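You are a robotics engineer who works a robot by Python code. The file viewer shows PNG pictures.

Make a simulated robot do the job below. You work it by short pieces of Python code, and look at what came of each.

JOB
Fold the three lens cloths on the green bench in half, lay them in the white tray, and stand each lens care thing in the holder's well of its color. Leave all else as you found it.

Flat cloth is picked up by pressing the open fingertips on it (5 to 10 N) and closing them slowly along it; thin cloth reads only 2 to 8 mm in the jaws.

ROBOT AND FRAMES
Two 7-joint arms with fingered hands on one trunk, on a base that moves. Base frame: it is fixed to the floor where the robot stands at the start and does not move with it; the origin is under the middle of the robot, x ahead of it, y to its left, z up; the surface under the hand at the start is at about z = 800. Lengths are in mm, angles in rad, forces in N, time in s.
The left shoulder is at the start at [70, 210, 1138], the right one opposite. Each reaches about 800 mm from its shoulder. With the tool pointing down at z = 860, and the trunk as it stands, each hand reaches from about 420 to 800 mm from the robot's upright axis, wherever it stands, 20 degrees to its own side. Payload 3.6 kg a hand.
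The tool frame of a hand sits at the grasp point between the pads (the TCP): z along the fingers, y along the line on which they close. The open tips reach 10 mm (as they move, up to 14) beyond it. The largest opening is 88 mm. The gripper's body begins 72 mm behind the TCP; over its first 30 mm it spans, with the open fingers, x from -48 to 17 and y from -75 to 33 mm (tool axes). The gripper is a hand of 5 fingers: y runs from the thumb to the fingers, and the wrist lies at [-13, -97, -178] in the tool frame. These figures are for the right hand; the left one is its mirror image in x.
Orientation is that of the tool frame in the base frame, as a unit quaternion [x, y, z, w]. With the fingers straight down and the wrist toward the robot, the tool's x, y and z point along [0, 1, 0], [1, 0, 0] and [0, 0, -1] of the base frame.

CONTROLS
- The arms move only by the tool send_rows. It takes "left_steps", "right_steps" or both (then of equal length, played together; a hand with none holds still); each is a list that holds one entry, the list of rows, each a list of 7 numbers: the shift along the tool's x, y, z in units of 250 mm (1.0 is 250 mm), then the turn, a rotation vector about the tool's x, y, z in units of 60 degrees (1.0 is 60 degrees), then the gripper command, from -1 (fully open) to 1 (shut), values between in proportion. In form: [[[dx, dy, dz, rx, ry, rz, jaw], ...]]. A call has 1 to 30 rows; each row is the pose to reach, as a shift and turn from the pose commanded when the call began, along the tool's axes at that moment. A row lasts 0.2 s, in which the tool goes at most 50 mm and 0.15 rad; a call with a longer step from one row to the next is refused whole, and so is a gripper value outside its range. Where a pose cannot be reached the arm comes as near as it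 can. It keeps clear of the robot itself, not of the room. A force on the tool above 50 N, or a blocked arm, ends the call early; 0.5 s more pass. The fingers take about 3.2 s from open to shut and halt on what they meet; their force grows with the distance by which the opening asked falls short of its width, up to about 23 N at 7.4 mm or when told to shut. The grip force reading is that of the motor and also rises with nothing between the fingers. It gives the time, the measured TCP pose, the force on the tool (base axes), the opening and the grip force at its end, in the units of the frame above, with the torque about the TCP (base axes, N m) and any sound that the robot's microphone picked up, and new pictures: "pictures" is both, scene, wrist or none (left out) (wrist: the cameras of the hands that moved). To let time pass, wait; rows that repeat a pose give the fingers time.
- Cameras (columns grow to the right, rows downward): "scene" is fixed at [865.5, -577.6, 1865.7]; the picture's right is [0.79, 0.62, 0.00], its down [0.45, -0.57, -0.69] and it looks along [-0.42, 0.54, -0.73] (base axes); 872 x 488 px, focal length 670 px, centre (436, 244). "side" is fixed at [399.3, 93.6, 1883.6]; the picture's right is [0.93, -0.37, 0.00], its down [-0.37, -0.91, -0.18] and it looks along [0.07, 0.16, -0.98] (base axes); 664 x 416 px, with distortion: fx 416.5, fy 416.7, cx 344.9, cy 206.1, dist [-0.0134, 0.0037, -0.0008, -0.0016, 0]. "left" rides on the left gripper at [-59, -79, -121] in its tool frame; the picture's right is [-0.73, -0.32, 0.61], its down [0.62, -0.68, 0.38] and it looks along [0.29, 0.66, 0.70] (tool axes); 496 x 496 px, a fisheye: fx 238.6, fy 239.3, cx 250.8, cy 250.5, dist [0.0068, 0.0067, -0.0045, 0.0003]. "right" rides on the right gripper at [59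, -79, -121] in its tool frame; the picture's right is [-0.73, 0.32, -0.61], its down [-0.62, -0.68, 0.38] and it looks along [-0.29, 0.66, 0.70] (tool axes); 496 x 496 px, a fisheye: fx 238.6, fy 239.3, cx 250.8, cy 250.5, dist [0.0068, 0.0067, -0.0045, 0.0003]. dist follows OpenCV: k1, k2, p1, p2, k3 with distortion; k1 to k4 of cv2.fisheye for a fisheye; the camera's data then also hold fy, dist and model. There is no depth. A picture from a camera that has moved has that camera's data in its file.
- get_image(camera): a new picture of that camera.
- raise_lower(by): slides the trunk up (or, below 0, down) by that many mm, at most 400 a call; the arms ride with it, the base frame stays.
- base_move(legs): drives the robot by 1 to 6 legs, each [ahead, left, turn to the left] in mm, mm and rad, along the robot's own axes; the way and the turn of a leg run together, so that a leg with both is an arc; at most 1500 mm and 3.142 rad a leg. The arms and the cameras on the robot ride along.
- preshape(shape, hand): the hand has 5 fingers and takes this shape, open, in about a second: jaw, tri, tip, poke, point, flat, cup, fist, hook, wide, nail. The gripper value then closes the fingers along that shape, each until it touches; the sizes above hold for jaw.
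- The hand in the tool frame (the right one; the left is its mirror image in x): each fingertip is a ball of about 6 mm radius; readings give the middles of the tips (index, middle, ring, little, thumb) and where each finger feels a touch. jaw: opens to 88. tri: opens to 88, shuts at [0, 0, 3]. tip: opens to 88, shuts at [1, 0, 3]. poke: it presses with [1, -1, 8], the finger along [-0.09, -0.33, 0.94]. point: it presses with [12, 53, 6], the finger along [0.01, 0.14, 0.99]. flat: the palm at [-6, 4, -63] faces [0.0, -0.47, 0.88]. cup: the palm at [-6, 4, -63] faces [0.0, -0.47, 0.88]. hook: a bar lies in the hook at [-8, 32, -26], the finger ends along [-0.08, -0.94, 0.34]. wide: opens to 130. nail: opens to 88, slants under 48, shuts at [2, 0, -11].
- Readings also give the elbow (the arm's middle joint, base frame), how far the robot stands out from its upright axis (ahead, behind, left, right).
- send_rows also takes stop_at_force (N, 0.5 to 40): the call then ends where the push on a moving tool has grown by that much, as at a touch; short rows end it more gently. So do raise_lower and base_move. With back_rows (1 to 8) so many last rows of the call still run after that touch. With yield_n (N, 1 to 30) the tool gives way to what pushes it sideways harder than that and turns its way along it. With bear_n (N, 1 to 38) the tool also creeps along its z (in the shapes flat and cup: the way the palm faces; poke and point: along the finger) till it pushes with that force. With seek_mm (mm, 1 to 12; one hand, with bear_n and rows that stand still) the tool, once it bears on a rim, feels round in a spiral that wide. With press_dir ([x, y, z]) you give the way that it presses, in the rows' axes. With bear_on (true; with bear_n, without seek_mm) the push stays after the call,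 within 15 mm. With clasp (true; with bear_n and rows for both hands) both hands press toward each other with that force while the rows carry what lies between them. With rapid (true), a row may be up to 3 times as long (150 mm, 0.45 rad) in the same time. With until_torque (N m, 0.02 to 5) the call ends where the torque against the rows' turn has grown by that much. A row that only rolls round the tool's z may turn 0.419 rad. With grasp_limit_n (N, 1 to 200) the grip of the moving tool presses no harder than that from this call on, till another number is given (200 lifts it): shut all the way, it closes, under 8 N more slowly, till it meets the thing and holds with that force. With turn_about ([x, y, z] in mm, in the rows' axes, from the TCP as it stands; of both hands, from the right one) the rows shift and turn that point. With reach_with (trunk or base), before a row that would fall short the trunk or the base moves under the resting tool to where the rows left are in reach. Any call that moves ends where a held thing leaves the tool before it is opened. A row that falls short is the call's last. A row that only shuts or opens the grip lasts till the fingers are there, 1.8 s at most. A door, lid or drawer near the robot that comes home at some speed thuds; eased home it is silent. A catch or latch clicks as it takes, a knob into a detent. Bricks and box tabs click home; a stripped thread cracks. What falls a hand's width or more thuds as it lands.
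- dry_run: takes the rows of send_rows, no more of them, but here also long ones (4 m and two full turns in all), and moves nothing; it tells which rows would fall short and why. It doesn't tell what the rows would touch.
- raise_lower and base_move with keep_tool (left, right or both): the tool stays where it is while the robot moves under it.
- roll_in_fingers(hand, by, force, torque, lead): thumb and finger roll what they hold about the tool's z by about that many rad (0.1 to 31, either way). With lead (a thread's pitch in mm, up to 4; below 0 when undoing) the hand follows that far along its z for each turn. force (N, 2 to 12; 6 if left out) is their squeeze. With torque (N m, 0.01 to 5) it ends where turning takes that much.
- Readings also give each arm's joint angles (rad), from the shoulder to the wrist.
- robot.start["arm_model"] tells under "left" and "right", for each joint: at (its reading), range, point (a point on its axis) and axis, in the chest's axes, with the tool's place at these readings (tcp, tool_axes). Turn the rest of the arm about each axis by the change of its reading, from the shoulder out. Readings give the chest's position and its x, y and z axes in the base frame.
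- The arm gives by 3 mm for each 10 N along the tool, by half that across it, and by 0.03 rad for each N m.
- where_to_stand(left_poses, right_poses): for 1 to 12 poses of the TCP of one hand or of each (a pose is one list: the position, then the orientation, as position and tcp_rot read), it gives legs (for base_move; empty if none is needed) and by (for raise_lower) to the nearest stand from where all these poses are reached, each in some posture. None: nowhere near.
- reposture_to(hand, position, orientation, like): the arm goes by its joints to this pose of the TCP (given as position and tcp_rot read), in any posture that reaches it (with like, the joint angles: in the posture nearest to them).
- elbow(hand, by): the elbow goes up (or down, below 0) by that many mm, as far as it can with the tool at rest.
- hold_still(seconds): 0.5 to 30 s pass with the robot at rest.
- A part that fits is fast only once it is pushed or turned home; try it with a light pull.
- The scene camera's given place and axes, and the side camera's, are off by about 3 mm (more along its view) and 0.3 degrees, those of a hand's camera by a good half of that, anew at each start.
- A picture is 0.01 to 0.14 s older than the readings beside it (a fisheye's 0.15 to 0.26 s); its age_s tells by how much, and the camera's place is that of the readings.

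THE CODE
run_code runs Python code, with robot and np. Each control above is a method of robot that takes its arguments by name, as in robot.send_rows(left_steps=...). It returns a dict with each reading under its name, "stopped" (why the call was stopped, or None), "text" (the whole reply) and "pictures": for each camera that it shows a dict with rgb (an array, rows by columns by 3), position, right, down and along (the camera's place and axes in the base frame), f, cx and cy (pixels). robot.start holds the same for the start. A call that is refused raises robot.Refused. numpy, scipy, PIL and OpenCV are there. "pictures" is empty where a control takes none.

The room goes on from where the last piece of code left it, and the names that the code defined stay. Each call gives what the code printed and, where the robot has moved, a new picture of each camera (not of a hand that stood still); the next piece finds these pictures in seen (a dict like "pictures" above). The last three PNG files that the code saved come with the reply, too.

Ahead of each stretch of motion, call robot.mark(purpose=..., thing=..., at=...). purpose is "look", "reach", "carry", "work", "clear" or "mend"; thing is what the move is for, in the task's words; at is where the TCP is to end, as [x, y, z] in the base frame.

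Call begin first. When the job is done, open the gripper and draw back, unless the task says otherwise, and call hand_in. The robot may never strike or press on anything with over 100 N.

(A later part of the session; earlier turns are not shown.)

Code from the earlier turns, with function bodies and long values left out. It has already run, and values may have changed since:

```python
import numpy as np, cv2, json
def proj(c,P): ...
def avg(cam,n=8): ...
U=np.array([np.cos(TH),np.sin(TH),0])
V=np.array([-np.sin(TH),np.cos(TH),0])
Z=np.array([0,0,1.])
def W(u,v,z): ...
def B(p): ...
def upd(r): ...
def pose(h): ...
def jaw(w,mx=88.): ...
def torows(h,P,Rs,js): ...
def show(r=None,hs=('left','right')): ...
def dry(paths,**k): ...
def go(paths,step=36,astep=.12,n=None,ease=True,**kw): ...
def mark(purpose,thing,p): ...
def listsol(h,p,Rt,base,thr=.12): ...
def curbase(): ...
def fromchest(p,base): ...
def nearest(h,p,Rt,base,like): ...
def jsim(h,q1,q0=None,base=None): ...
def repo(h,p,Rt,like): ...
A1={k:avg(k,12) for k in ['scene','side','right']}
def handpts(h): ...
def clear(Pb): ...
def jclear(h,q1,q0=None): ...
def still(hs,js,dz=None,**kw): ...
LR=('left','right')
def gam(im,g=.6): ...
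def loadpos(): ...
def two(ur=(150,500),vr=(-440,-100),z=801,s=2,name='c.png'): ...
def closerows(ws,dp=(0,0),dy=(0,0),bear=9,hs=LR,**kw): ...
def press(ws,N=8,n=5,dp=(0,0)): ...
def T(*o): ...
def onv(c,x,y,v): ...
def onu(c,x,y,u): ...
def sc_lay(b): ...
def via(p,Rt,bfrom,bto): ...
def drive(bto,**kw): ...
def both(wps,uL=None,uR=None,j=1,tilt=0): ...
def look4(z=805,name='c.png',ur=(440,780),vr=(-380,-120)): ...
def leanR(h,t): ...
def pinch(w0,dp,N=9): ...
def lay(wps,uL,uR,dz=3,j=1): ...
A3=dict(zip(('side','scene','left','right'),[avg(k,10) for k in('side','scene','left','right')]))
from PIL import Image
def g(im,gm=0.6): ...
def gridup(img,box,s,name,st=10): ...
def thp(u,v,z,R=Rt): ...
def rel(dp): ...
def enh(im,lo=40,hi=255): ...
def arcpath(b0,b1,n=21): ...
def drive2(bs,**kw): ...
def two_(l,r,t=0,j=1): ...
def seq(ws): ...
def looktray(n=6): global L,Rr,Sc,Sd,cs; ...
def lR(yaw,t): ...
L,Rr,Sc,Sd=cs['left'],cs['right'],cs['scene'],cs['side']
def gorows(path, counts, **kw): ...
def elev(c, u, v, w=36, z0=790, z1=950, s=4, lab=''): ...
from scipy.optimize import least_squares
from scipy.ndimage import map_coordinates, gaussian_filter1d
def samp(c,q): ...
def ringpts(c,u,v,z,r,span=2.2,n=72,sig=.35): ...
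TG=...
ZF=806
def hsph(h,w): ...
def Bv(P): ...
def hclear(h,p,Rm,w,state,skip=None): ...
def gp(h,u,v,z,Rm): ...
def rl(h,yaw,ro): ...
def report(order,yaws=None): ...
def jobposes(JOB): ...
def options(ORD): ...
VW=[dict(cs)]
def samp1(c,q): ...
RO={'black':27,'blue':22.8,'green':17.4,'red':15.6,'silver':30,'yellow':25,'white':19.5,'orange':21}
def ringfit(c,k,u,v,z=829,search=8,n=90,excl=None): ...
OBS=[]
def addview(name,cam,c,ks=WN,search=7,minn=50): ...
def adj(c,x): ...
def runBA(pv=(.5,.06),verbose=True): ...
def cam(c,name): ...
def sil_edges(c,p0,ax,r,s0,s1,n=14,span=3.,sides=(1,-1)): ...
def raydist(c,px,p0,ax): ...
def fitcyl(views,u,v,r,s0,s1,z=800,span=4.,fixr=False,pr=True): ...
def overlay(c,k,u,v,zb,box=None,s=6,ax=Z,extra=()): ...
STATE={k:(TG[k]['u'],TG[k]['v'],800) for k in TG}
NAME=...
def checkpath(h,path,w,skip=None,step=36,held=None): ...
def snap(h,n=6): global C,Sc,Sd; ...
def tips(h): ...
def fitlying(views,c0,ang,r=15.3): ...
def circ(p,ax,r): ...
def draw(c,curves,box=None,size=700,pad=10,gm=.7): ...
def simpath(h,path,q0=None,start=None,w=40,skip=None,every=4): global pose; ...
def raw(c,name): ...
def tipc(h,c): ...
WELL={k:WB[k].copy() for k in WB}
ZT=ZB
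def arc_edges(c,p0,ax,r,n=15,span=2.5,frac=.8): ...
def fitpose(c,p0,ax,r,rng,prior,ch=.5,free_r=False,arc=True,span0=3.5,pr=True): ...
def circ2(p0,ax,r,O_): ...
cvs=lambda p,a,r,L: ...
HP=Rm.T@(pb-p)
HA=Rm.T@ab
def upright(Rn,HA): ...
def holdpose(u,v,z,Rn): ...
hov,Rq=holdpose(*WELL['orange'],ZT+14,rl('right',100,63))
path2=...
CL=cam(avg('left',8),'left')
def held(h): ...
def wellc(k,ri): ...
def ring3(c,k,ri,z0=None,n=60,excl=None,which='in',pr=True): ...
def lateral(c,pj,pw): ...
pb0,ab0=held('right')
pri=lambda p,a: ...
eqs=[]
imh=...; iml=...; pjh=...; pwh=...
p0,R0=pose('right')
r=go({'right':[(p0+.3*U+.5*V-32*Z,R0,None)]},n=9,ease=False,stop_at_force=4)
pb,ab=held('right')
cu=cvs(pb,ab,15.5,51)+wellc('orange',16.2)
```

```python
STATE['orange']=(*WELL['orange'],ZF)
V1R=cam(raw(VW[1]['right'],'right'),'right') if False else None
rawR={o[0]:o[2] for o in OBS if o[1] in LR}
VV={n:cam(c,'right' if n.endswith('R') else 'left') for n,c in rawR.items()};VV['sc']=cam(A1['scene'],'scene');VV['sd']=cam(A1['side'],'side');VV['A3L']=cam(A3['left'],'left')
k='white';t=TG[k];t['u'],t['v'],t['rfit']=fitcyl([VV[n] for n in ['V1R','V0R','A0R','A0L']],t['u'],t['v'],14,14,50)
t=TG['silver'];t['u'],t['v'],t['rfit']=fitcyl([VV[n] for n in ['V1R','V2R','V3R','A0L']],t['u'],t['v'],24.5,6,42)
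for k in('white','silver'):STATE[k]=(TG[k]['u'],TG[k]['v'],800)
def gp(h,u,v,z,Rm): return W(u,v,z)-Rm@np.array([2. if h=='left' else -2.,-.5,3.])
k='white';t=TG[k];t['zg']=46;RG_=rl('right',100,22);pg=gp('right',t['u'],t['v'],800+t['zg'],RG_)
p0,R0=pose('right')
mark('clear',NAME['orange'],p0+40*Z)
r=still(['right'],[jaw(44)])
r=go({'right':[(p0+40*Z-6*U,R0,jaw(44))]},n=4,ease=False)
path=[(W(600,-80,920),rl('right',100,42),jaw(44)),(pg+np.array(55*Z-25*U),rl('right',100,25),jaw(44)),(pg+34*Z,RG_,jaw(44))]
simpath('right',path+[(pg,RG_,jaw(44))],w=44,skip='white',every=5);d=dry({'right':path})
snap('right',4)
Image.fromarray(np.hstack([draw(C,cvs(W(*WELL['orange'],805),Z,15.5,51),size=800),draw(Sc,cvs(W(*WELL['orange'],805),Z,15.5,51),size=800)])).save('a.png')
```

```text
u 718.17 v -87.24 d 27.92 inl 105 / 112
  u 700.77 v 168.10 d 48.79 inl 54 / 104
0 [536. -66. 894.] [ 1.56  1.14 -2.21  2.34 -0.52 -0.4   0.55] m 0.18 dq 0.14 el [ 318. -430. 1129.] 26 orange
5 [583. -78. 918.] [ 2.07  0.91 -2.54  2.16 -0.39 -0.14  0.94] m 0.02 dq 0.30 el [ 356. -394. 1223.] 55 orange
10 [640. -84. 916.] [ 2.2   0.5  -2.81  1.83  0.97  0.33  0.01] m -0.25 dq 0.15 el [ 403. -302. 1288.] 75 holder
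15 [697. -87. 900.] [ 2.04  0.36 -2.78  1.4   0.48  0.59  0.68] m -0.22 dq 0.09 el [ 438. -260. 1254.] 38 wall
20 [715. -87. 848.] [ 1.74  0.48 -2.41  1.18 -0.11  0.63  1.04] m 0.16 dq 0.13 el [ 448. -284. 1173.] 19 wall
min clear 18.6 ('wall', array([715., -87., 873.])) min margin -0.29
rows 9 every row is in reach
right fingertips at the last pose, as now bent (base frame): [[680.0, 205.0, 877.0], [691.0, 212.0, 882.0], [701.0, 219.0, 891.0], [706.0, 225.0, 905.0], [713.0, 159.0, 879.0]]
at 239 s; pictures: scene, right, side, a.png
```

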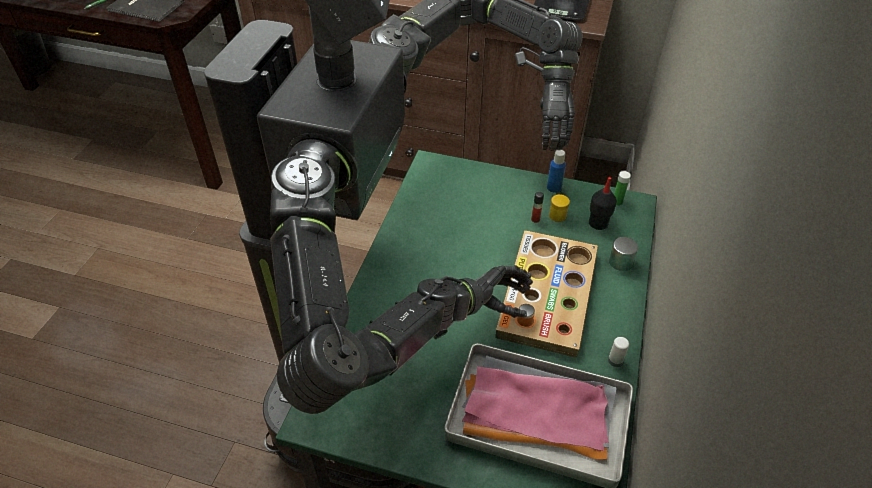

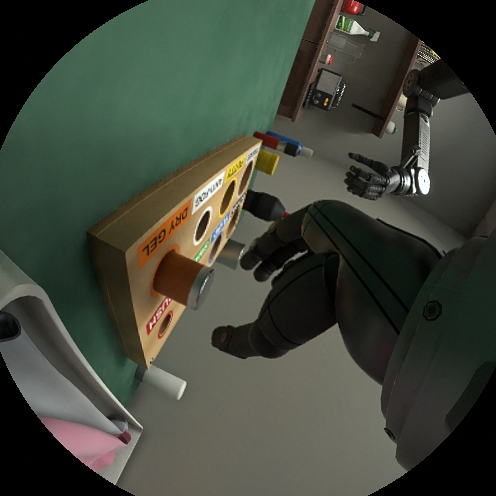

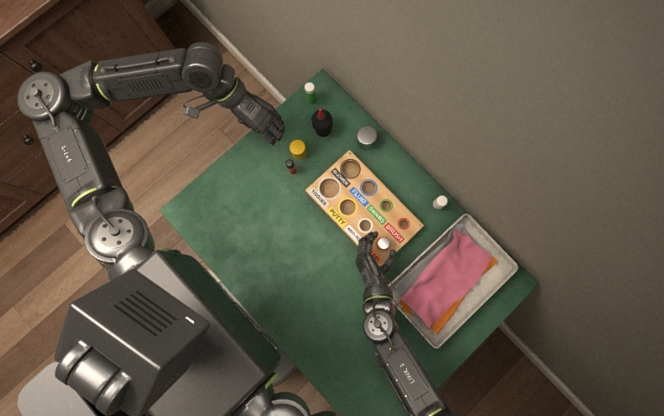

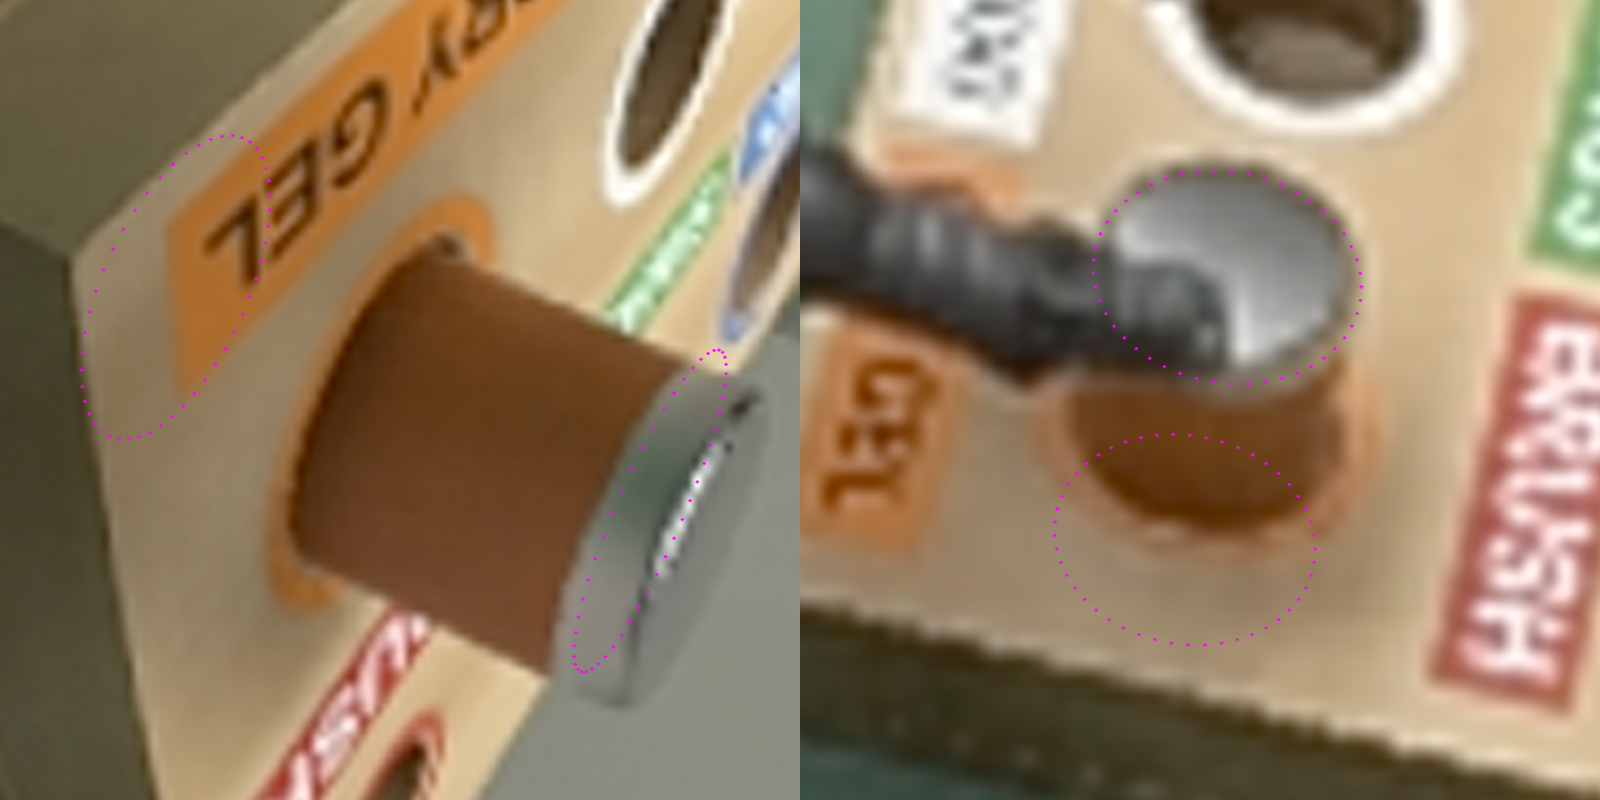

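```python
o=[]
for c,k,ri in [(VV['V3R'],'blue',17.6),(VV['V1R'],'green',13),(VV['V0R'],'orange',16.3),(VV['V0R'],'yellow',20)]:
    o.append(draw(c,[circ(W(*WELL[k],ZT-.5),Z,ri)]*2+[circ(W(*WELL[k],803),Z,ri)]*2+[circ(W(*WELL[k],809),Z,ri)],size=450,pad=6))
o2=[draw(C,[circ(W(*WELL['orange'],z),Z,15.2) for z in (856,856,859,859,862)],size=900,pad=12),draw(Sc,[circ(W(*WELL['orange'],z),Z,15.2) for z in (856,856,859,859,862)],size=900,pad=6)]
Image.fromarray(np.vstack([np.hstack(o),np.hstack(o2)])).save('a.png')
```

```text
at 239 s; pictures: a.png
```

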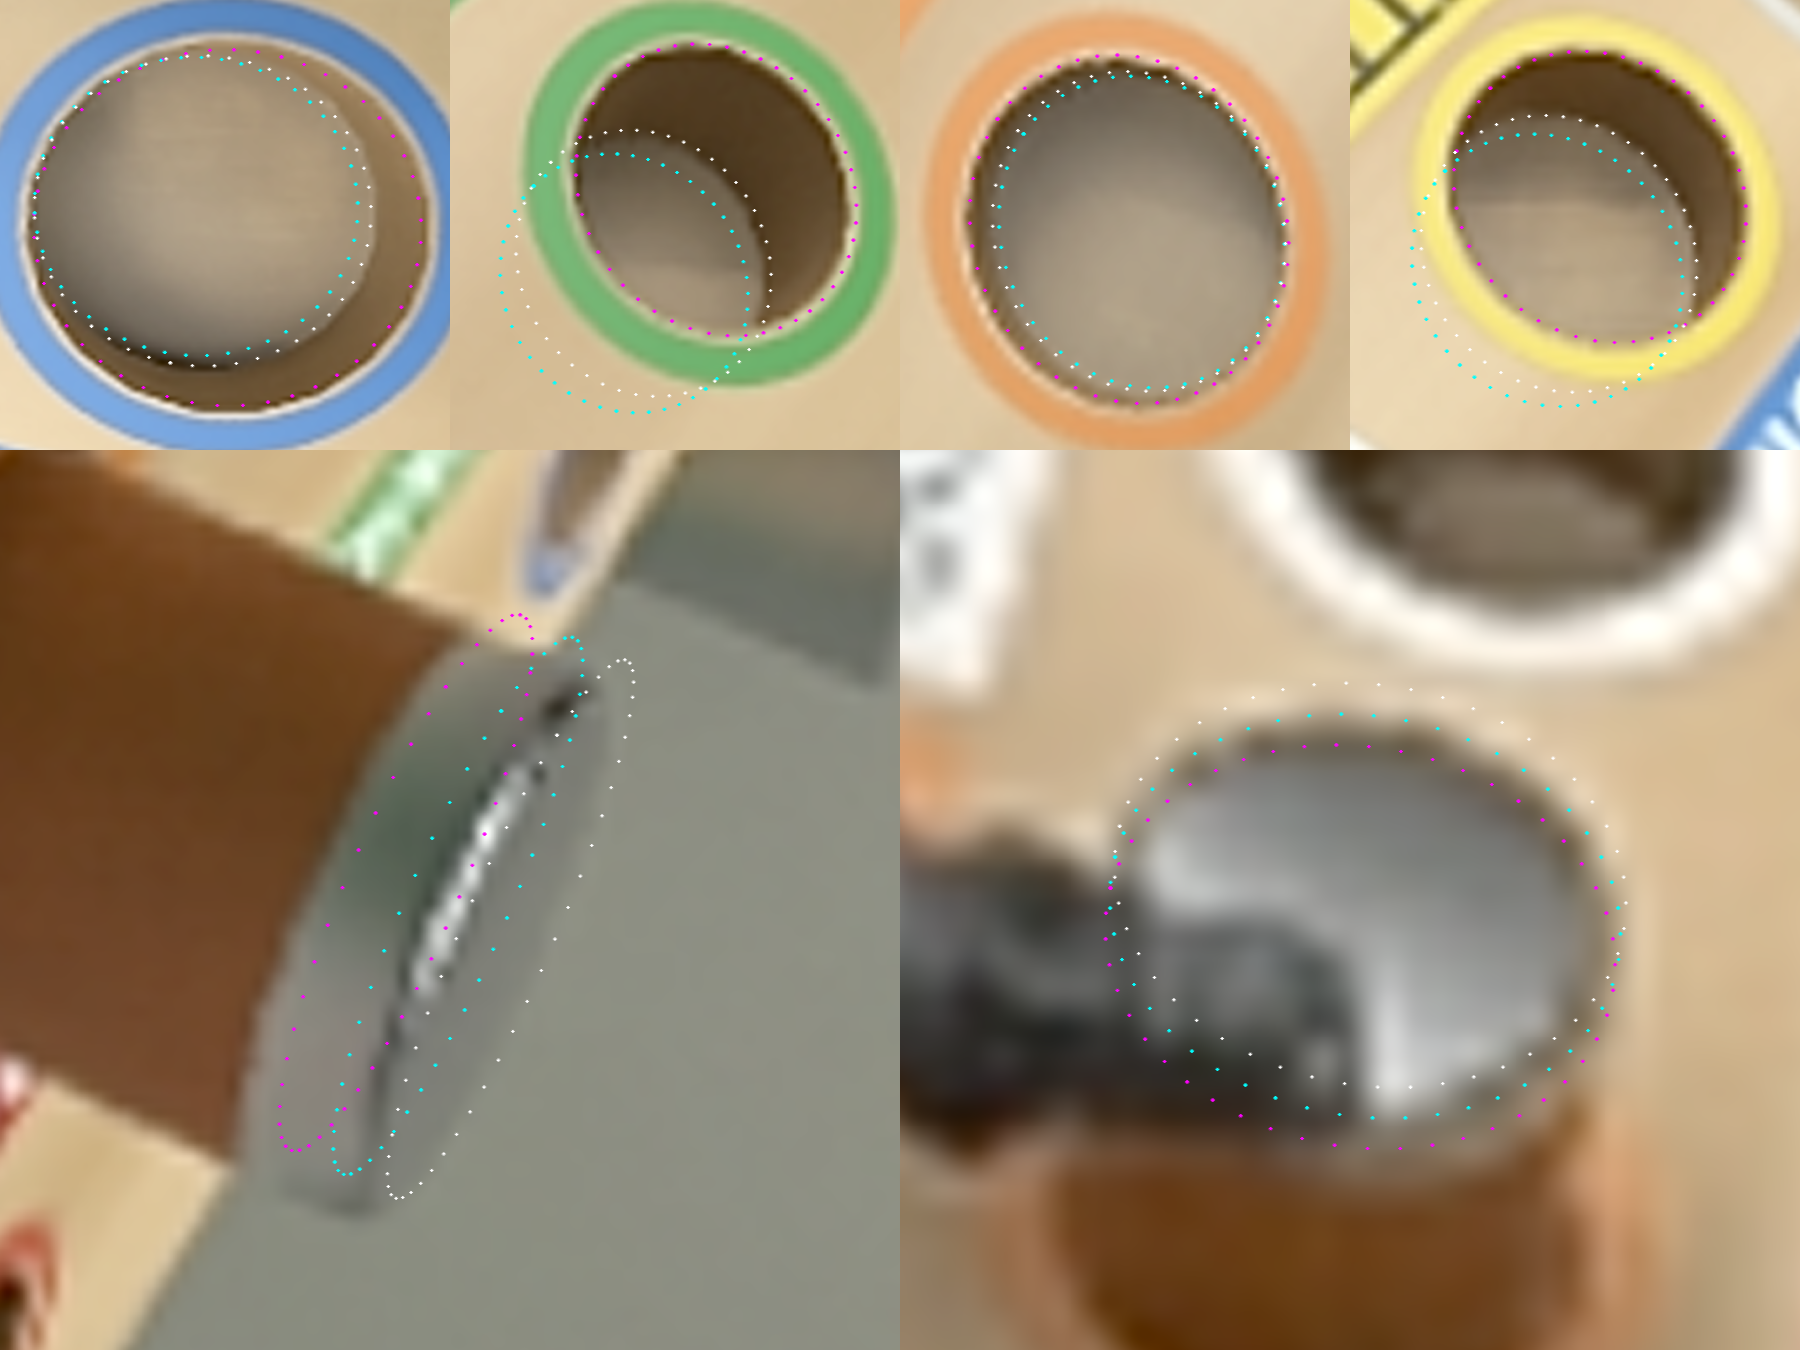

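```python
ZT=828.2;ZF=808;STATE['orange']=(*WELL['orange'],ZF)
TG['white']['prof']=[(0,59.5,14)];TG['white']['d']=28
RG_=rl('right',98,21);pg=gp('right',t['u'],t['v'],800+t['zg'],RG_)
path=[(W(590,-70,915),rl('right',84,38),jaw(44)),(pg+np.array(55*Z-40*U),rl('right',90,21),jaw(44)),(pg+36*Z,RG_,jaw(44))]
simpath('right',path+[(pg,RG_,jaw(44))],w=44,skip='white',every=3);d=dry({'right':path})
```

```text
0 [530. -63. 892.] [ 1.53  1.13 -2.2   2.36 -0.53 -0.46  0.54] m 0.15 dq 0.11 el [ 319. -429. 1124.] 23 orange
3 [544. -64. 904.] [ 1.62  1.1  -2.17  2.36 -0.13 -0.47  0.38] m 0.15 dq 0.13 el [ 329. -424. 1140.] 34 orange
6 [562. -67. 912.] [ 1.69  1.05 -2.12  2.31  0.25 -0.49  0.23] m 0.20 dq 0.12 el [ 342. -416. 1153.] 44 orange
9 [585. -69. 915.] [ 1.72  1.   -2.06  2.21  0.61 -0.5   0.08] m 0.30 dq 0.12 el [ 356. -405. 1162.] 56 orange
12 [613. -75. 914.] [ 1.93  0.86 -2.28  2.04  1.03 -0.31 -0.13] m 0.28 dq 0.18 el [ 376. -380. 1206.] 72 orange
15 [650. -84. 908.] [ 1.71  0.86 -2.    1.78  1.76 -0.48 -0.91] m 0.57 dq 0.18 el [ 387. -377. 1168.] 68 holder
18 [686. -87. 900.] [ 1.66  0.74 -1.96  1.5   2.15 -0.63 -1.3 ] m 0.61 dq 0.13 el [ 411. -349. 1159.] 43 wall
21 [715. -87. 884.] [ 1.59  0.63 -1.93  1.24  2.36 -0.75 -1.62] m 0.51 dq 0.08 el [ 430. -320. 1143.] 17 wall
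24 [715. -87. 848.] [ 1.51  0.61 -1.92  1.19  2.37 -0.72 -1.68] m 0.50 dq 0.03 el [ 433. -314. 1122.] 17 wall
min clear 17.0 ('wall', array([715., -87., 884.])) min margin 0.15
rows 11 every row is in reach
right fingertips at the last pose, as now bent (base frame): [[681.0, 206.0, 879.0], [692.0, 212.0, 884.0], [702.0, 219.0, 893.0], [708.0, 225.0, 907.0], [713.0, 158.0, 881.0]]
at 239 s; pictures: scene, side
```

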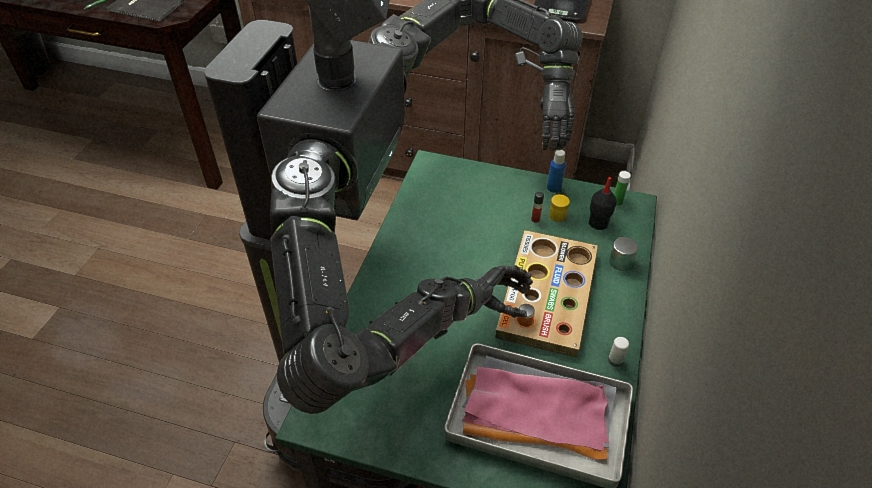

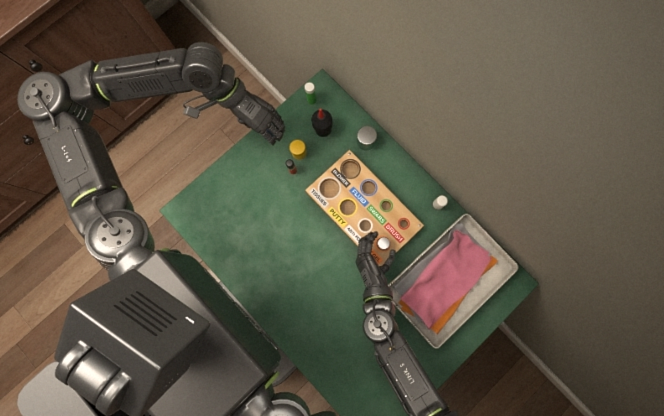

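```python
print(k, t, pg, B(pg))
print(path)
print(STATE)
print(TG)
print(NAME)
show()
```

```text
yellow {'u': np.float64(718.1667263971864), 'v': np.float64(-87.23563993021563), 'prof': [(0, 59.5, 14)], 'd': 28, 'zg': 46, 'rfit': np.float64(13.961734257258753)} [697.04 182.25 848.08] [715.18 -87.15 848.08]
[(array([574.34, 152.11, 915.  ]), array([[-0.76, -0.27,  0.59],
       [-0.21,  0.96,  0.17],
       [-0.62,  0.  , -0.79]]), 0.0), (array([659.85, 167.52, 903.08]), array([[-0.87, -0.37,  0.33],
       [-0.34,  0.93,  0.13],
       [-0.36,  0.  , -0.93]]), 0.0), (array([697.04, 182.25, 884.08]), array([[-0.81, -0.49,  0.31],
       [-0.46,  0.87,  0.18],
       [-0.36,  0.  , -0.93]]), 0.0)]
{'blue': (np.float64(523.4521501052909), np.float64(360.82080742986506), 800), 'red': (np.float64(502.0197535682904), np.float64(244.10116665339933), 800), 'yellow': (np.float64(548.309183439026), np.float64(271.17597467966), 800), 'black': (np.float64(639.2216638608069), np.float64(270.81860641002083), 800), 'green': (np.float64(677.2287607336007), np.float64(354.4031166065538), 800), 'silver': (np.float64(700.7715008588409), np.float64(168.09764423051436), 800), 'white': (np.float64(718.1667263971864), np.float64(-87.23563993021563), 800), 'orange': (np.float64(537.2539337887473), np.float64(-60.706009980801), 808)}
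{'blue': {'u': np.float64(523.4521501052909), 'v': np.float64(360.82080742986506), 'prof': [(0, 77, 16.8), (77, 108, 11)], 'd': 22, 'zg': 95, 'rfit': np.float64(16.881656606112486)}, 'red': {'u': np.float64(502.0197535682904), 'v': np.float64(244.10116665339933), 'prof': [(0, 78, 9.8)], 'd': 19.5, 'zg': 64, 'rfit': np.float64(9.534666463757194)}, 'yellow': {'u': np.float64(548.309183439026), 'v': np.float64(271.17597467966), 'prof': [(0, 48, 20)], 'd': 40, 'zg': 39, 'rfit': np.float64(18.188557969456628)}, 'black': {'u': np.float64(639.2216638608069), 'v': np.float64(270.81860641002083), 'prof': [(0, 30, 21.3), (30, 70, 26.5), (70, 84, 20), (84, 96, 12), (96, 132, 5)], 'd': 53, 'zg': 60, 'rfit': np.float64(21.107634716546222)}, 'green': {'u': np.float64(677.2287607336007), 'v': np.float64(354.4031166065538), 'prof': [(0, 81, 12.5)], 'd': 25, 'zg': 70, 'rfit': np.float64(12.995692559001267)}, 'silver': {'u': np.float64(700.7715008588409), 'v': np.float64(168.09764423051436), 'prof': [(0, 50, 25)], 'd': 50, 'zg': 39, 'rfit': np.float64(24.39456538193128)}, 'orange': {'u': np.float64(689.7236556434483), 'v': np.float64(8.474553246377432), 'prof': [(0, 51, 15.5)], 'd': 31, 'zg': 38.5, 'rfit': np.float64(14.996394974956253)}, 'white': {'u': np.float64(718.1667263971864), 'v': np.float64(-87.23563993021563), 'prof': [(0, 59.5, 14)], 'd': 28, 'zg': 46, 'rfit': np.float64(13.961734257258753)}}
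{'orange': 'orange dry gel jar', 'white': 'white anti-fog stick', 'silver': 'silver tissues tin', 'yellow': 'yellow putty tub', 'red': 'red brush', 'green': 'green swabs tube', 'black': 'black blower', 'blue': 'blue fluid bottle'}
t 239.1 stopped None base [93.24 46.44] 0.3 chest z 1148.4
left [493.62 306.3  985.8 ] yaw -75.9 z [0.002, 0.002, -1.0] F [ 0.04 -0.45 -0.2 ] w 52.1 g 0.0 q [ 1.21  1.42 -1.12  2.1   1.98 -1.17 -0.73] el [ 233.  556. 1135.]
right [527.02 -63.25 886.8 ] yaw 100.0 z [0.88, 0.159, -0.447] F [ 1.22  1.45 -0.6 ] w 43.2 g 0.0 q [ 1.42  1.16 -2.13  2.35 -0.64 -0.44  0.54] el [ 310. -434. 1111.]
at 239 s; pictures: none, as the robot has not moved
```

```python
k='white'
from PIL import Image
for nm in ['scene','side']:
    c=robot.get_image(camera=nm)
    p=c['pictures'][nm] if 'pictures' in c else c
    im=Image.fromarray(np.asarray(p['rgb']).astype(np.uint8))
    im=im.resize((im.width*2,im.height*2),Image.LANCZOS); im.save(f'{nm}_now.png')
try:
    print(simpath('right',path,w=44,skip=None,every=2))
except Exception as e: print(e)
print(dry({'right':path}))
```

```text
0 [530. -63. 892.] [ 1.53  1.13 -2.2   2.36 -0.53 -0.46  0.54] m 0.15 dq 0.11 el [ 319. -429. 1124.] 23 orange
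2 [538. -64. 900.] [ 1.59  1.11 -2.19  2.37 -0.26 -0.47  0.43] m 0.15 dq 0.13 el [ 326. -426. 1135.] 31 orange
4 [549. -65. 907.] [ 1.65  1.08 -2.16  2.35 -0.   -0.48  0.33] m 0.16 dq 0.13 el [ 333. -422. 1144.] 37 orange
6 [562. -67. 911.] [ 1.68  1.05 -2.12  2.31  0.25 -0.49  0.24] m 0.20 dq 0.12 el [ 342. -416. 1153.] 44 orange
8 [577. -68. 914.] [ 1.71  1.02 -2.08  2.25  0.49 -0.5   0.13] m 0.26 dq 0.12 el [ 351. -409. 1159.] 51 orange
10 [592. -70. 915.] [ 1.72  0.98 -2.05  2.17  0.73 -0.5   0.01] m 0.34 dq 0.13 el [ 360. -402. 1164.] 60 orange
12 [612. -75. 914.] [ 1.93  0.86 -2.28  2.04  1.02 -0.31 -0.12] m 0.28 dq 0.17 el [ 376. -381. 1206.] 71 orange
14 [636. -81. 910.] [ 1.82  0.86 -2.14  1.88  1.61 -0.38 -0.72] m 0.43 dq 0.30 el [ 383. -378. 1187.] 70 holder
16 [661. -86. 906.] [ 1.7   0.83 -1.98  1.69  1.92 -0.53 -1.05] m 0.58 dq 0.16 el [ 394. -369. 1166.] 56 white
18 [684. -87. 901.] [ 1.66  0.75 -1.96  1.51  2.14 -0.62 -1.29] m 0.61 dq 0.12 el [ 410. -351. 1160.] 42 white
20 [705. -87. 890.] [ 1.62  0.68 -1.94  1.33  2.29 -0.71 -1.51] m 0.57 dq 0.11 el [ 424. -332. 1149.] 26 white
21 [715. -87. 884.] [ 1.59  0.63 -1.93  1.24  2.35 -0.76 -1.62] m 0.51 dq 0.10 el [ 430. -321. 1143.] 17 wall
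min clear 17.0 ('wall', array([715., -87., 884.])) min margin 0.15
[ 1.59  0.63 -1.93  1.24  2.35 -0.76 -1.62]
rows 11 every row is in reach
right fingertips at the last pose, as now bent (base frame): [[681.0, 206.0, 879.0], [692.0, 212.0, 884.0], [702.0, 219.0, 893.0], [708.0, 225.0, 907.0], [713.0, 158.0, 881.0]]
{'stopped': None, 'text': 'every row is in reach\nright fingertips at the last pose, as now bent (base frame): [[681.0, 206.0, 879.0], [692.0, 212.0, 884.0], [702.0, 219.0, 893.0], [708.0, 225.0, 907.0], [713.0, 158.0, 881.0]]', 'every row is in reach': '', 'right fingertips at the last pose, as now bent (base frame)': [[681.0, 206.0, 879.0], [692.0, 212.0, 884.0], [702.0, 219.0, 893.0], [708.0, 225.0, 907.0], [713.0, 158.0, 881.0]], 'pictures': {}}
at 239 s; pictures: scene, side, scene_now.png, side_now.png
```

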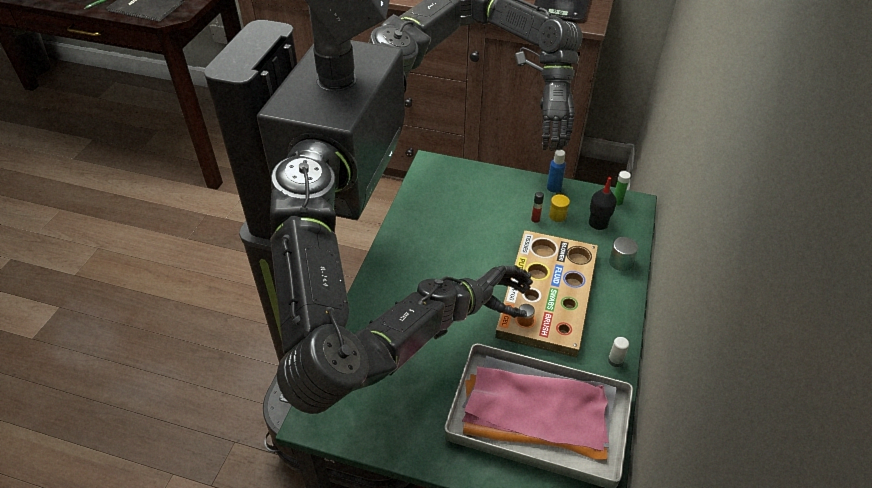

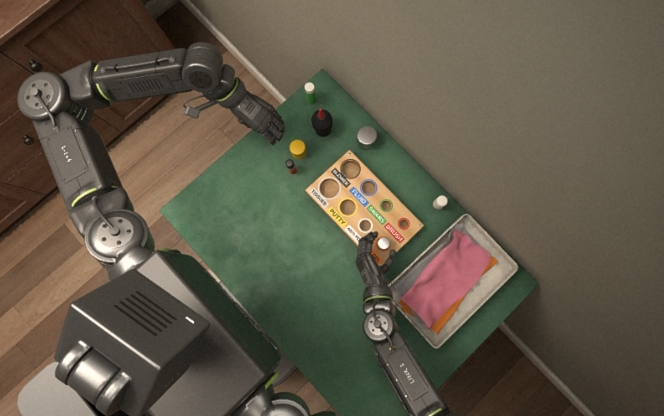

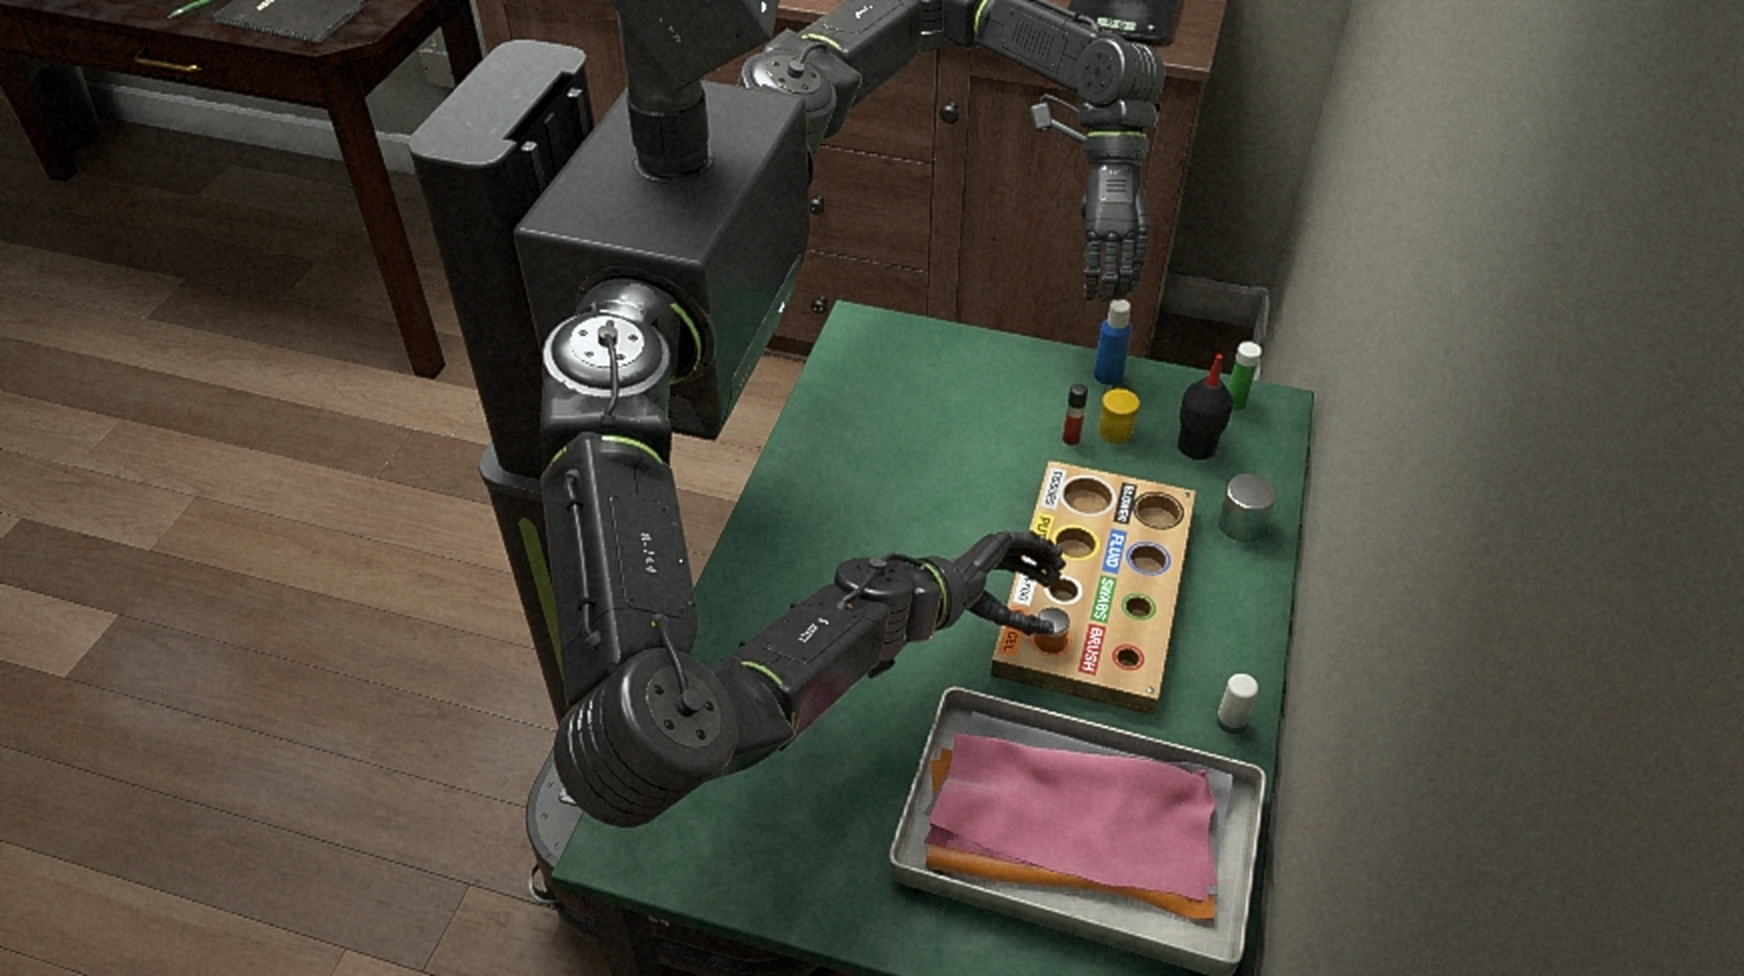

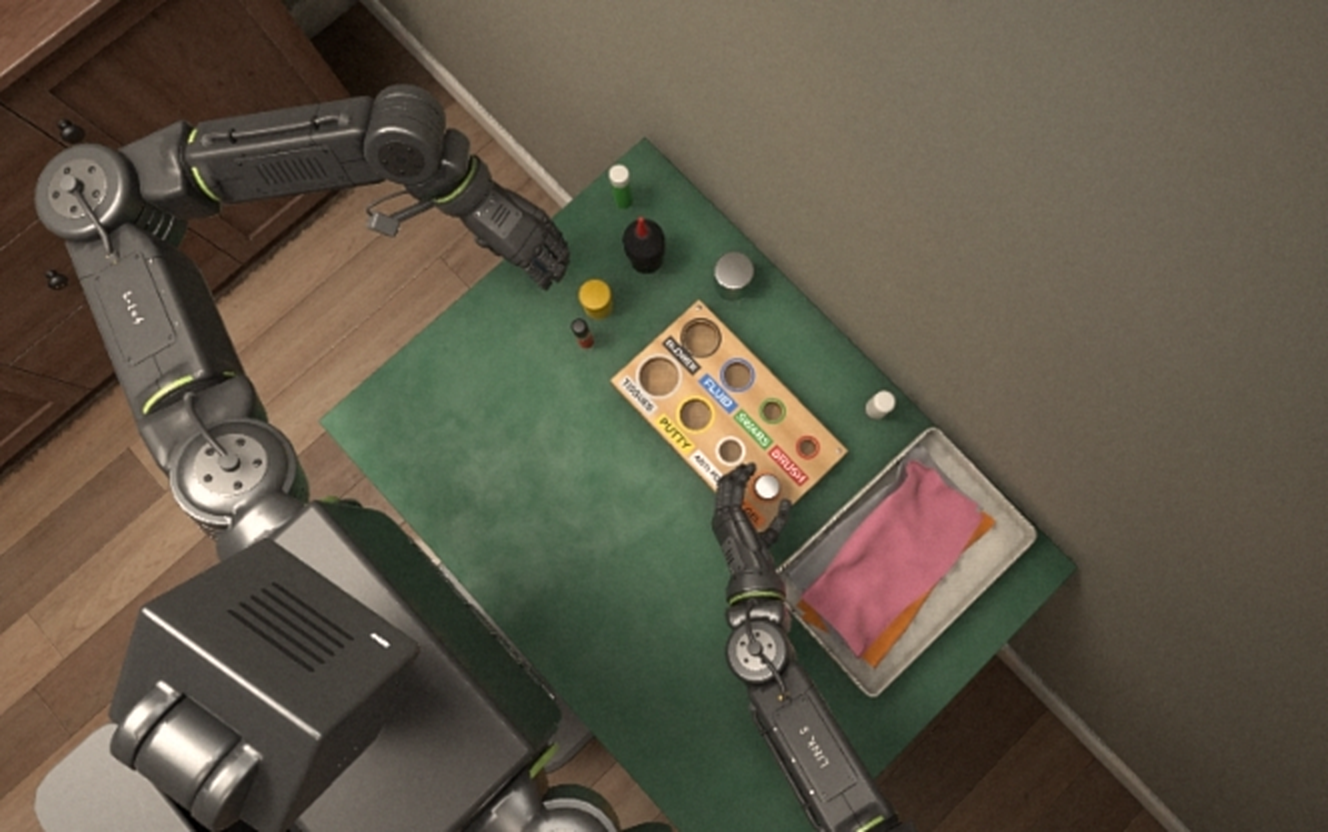

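```python
mark('reach',NAME['white'],pg)
r=go({'right':path},step=18,astep=0.07)
show(r,hs=['right'])
snap('right',6)
print(C.keys() if hasattr(C,'keys') else type(C))
res=fitcyl([C,Sc],t['u'],t['v'],14,6,50)
print(res)
im=draw(C,cvs(W(t['u'],t['v'],800),Z,14,59.5)+tipc('right',C) if isinstance(tipc('right',C),list) else cvs(W(t['u'],t['v'],800),Z,14,59.5),pad=50)
im.save('a.png')
```

```text
t 244.0 stopped None base [93.24 46.44] 0.3 chest z 1148.5
right [715.18 -86.77 884.3 ] yaw 98.2 z [0.357, 0.053, -0.933] F [0.65 1.36 0.1 ] w 43.2 g 0.1 q [ 1.17  0.64 -1.17  1.26  1.74 -1.07 -1.41] el [ 413. -323. 1056.]
dict_keys(['position', 'right', 'down', 'along', 'f', 'cx', 'cy', 'fy', 'dist', 'model', 'age_s', 'rgb'])
  u 715.84 v -90.79 d 26.89 inl 44 / 51
(np.float64(715.8407470805805), np.float64(-90.79105415234994), np.float64(13.446298946080283))
Traceback (most recent call last):
  File "code129", line 9, in <module>
    im.save('a.png')
    ^^^^^^^
AttributeError: 'numpy.ndarray' object has no attribute 'save'. Did you mean: 'ravel'?
at 244 s; pictures: scene, right, side
```

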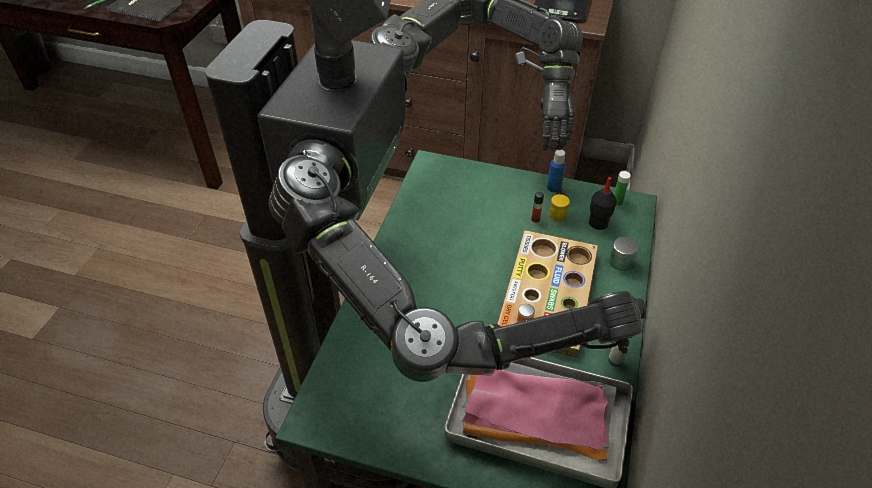

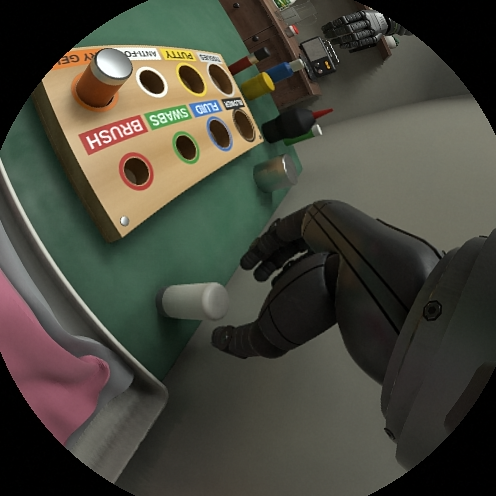

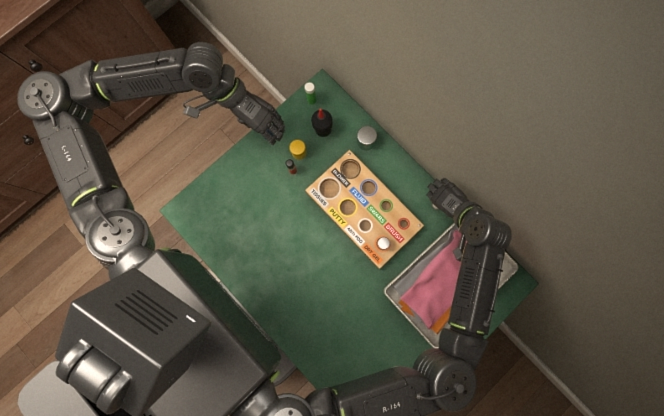

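```python
print(type(VV), list(VV.keys()) if hasattr(VV,'keys') else len(VV))
a=draw(C,cvs(W(t['u'],t['v'],800),Z,14,59.5),pad=40)
Image.fromarray(a).save('a.png')
print(fitcyl([C],t['u'],t['v'],14,6,50,fixr=True))
print(fitpose(C,W(t['u'],t['v'],800),Z,14,{1:(6,50),-1:(6,50)},None) if False else '')
import dis
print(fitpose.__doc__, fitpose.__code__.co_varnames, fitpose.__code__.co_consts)
print(tips('right'))
print([B(x) for x in tips('right')])
```

```text
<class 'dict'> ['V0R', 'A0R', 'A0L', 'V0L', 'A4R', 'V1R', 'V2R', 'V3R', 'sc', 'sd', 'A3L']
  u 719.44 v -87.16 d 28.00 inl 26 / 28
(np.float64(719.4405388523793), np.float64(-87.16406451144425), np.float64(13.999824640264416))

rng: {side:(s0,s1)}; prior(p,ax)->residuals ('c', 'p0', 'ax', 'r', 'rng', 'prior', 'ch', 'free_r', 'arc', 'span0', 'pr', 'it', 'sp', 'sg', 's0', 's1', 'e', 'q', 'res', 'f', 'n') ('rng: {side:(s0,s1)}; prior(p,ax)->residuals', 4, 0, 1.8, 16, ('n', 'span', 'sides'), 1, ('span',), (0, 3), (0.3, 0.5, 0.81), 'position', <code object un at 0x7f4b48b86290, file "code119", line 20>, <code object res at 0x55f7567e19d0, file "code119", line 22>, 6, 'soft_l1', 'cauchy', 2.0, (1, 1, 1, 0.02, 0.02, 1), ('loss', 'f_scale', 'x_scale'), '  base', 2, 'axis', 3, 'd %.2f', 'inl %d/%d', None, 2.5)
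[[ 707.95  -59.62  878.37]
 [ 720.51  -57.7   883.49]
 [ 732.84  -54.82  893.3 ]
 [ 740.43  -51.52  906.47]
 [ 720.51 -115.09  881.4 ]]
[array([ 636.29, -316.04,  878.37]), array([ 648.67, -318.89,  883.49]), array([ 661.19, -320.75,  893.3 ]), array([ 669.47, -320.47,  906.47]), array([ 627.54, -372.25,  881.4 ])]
at 244 s; pictures: a.png
```

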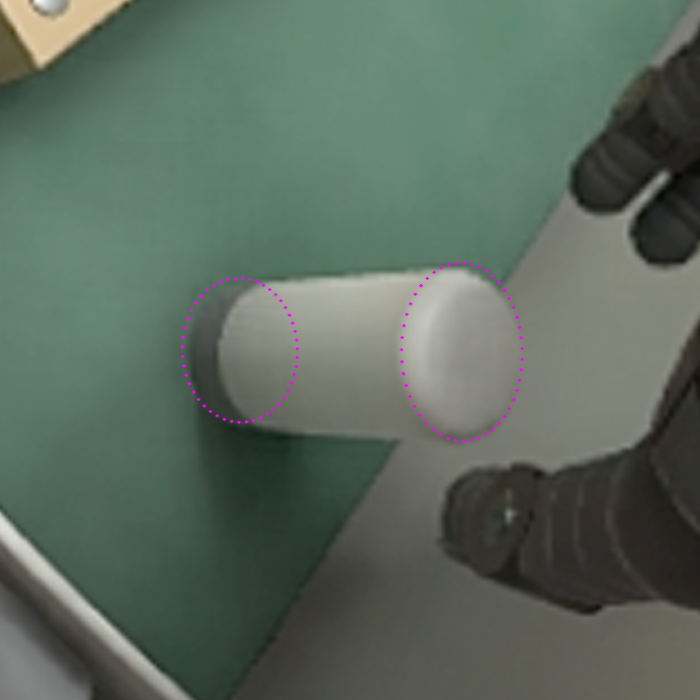

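```python
t['u'],t['v']=718.8,-87.2; STATE['white']=(718.8,-87.2,800)
pg=gp('right',t['u'],t['v'],800+t['zg'],RG_)
print(B(pg))
r=go({'right':[(pg,RG_,None)]},n=8,stop_at_force=5)
show(r,hs=['right'])
if r['stopped'] is None:
    r=still(['right'],[jaw(t['d']-10)],grasp_limit_n=14)
    show(r,hs=['right']); print(r['text'][:1200])
snap('right',6)
a=draw(C,cvs(W(t['u'],t['v'],800),Z,14,59.5),pad=40)
Image.fromarray(a).save('a.png')
```

```text
[715.82 -87.11 848.08]
t 246.1 stopped None base [93.24 46.44] 0.3 chest z 1148.2
right [716.71 -87.26 847.9 ] yaw 97.7 z [0.356, 0.048, -0.933] F [0.56 0.32 0.1 ] w 43.2 g 0.0 q [ 1.13  0.61 -1.21  1.2   1.75 -1.   -1.47] el [ 412. -317. 1043.]
t 247.6 stopped None base [93.24 46.44] 0.3 chest z 1148.2
right [716.56 -87.1  848.3 ] yaw 97.7 z [0.356, 0.048, -0.933] F [0.44 0.58 0.7 ] w 21.8 g 13.4 q [ 1.13  0.62 -1.21  1.21  1.75 -1.   -1.47] el [ 412. -317. 1043.]
time: 247.6
left_position: [346.1, 466.8, 985.8]
left_tcp_rot: [0.952, 0.307, 0.001, 0.0]
left_contact_force: [0.4, -0.2, 0.0]
left_mean force: [0.46, -0.28, -0.18]
left_torque: [0.08, 0.05, -0.05]
left_gripper_width: 52.1
left_grasp_force: 0.1
left_shape: jaw
left_fingertips: [[-5.2, 31.6, 3.4], [8.0, 33.4, 2.7], [22.4, 32.4, 0.4], [36.4, 34.3, -10.6], [-0.2, -33.3, 2.0]]
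left_joint angles: [1.21, 1.422, -1.124, 2.1, 1.983, -1.171, -0.73]
left_elbow: [11.1, 603.0, 1135.0]
right_position: [698.3, 182.8, 848.3]
right_tcp_rot: [-0.249, 0.951, 0.046, 0.177]
right_contact_force: [0.2, 0.7, 0.7]
right_mean force: [-0.04, 0.54, 0.47]
right_torque: [-0.05, 0.05, 0.02]
right_gripper_width: 21.8
right_grasp_force: 13.4
right_shape: jaw
right_fingertips: [[5.5, 17.7, 2.9], [-9.2, 17.0, 2.9], [-22.6, 11.9, 0.0], [-36.5, 13.6, -9.8], [0.5, -15.2, 1.6]]
right_touch: [[4.9, 15.2, 4.0], [-8.5, 13.6, 2.4], -, -, [0.2, -10.4, 2.4]]
right_joint angles: [1.127, 0.616, -1.21, 1.206, 1.751, -1.005, -1.466]
right_elbow: [500.0, -143.0, 1043.0]
right joints allow a turn about the tool's z of: [2.618, -1.396]
trunk travel left (down, up): [-683.0, 257.0]
robot x, y, heading: [69.6, 77.5, 0.383]
stands out
at 248 s; pictures: scene, right, side, a.png
```

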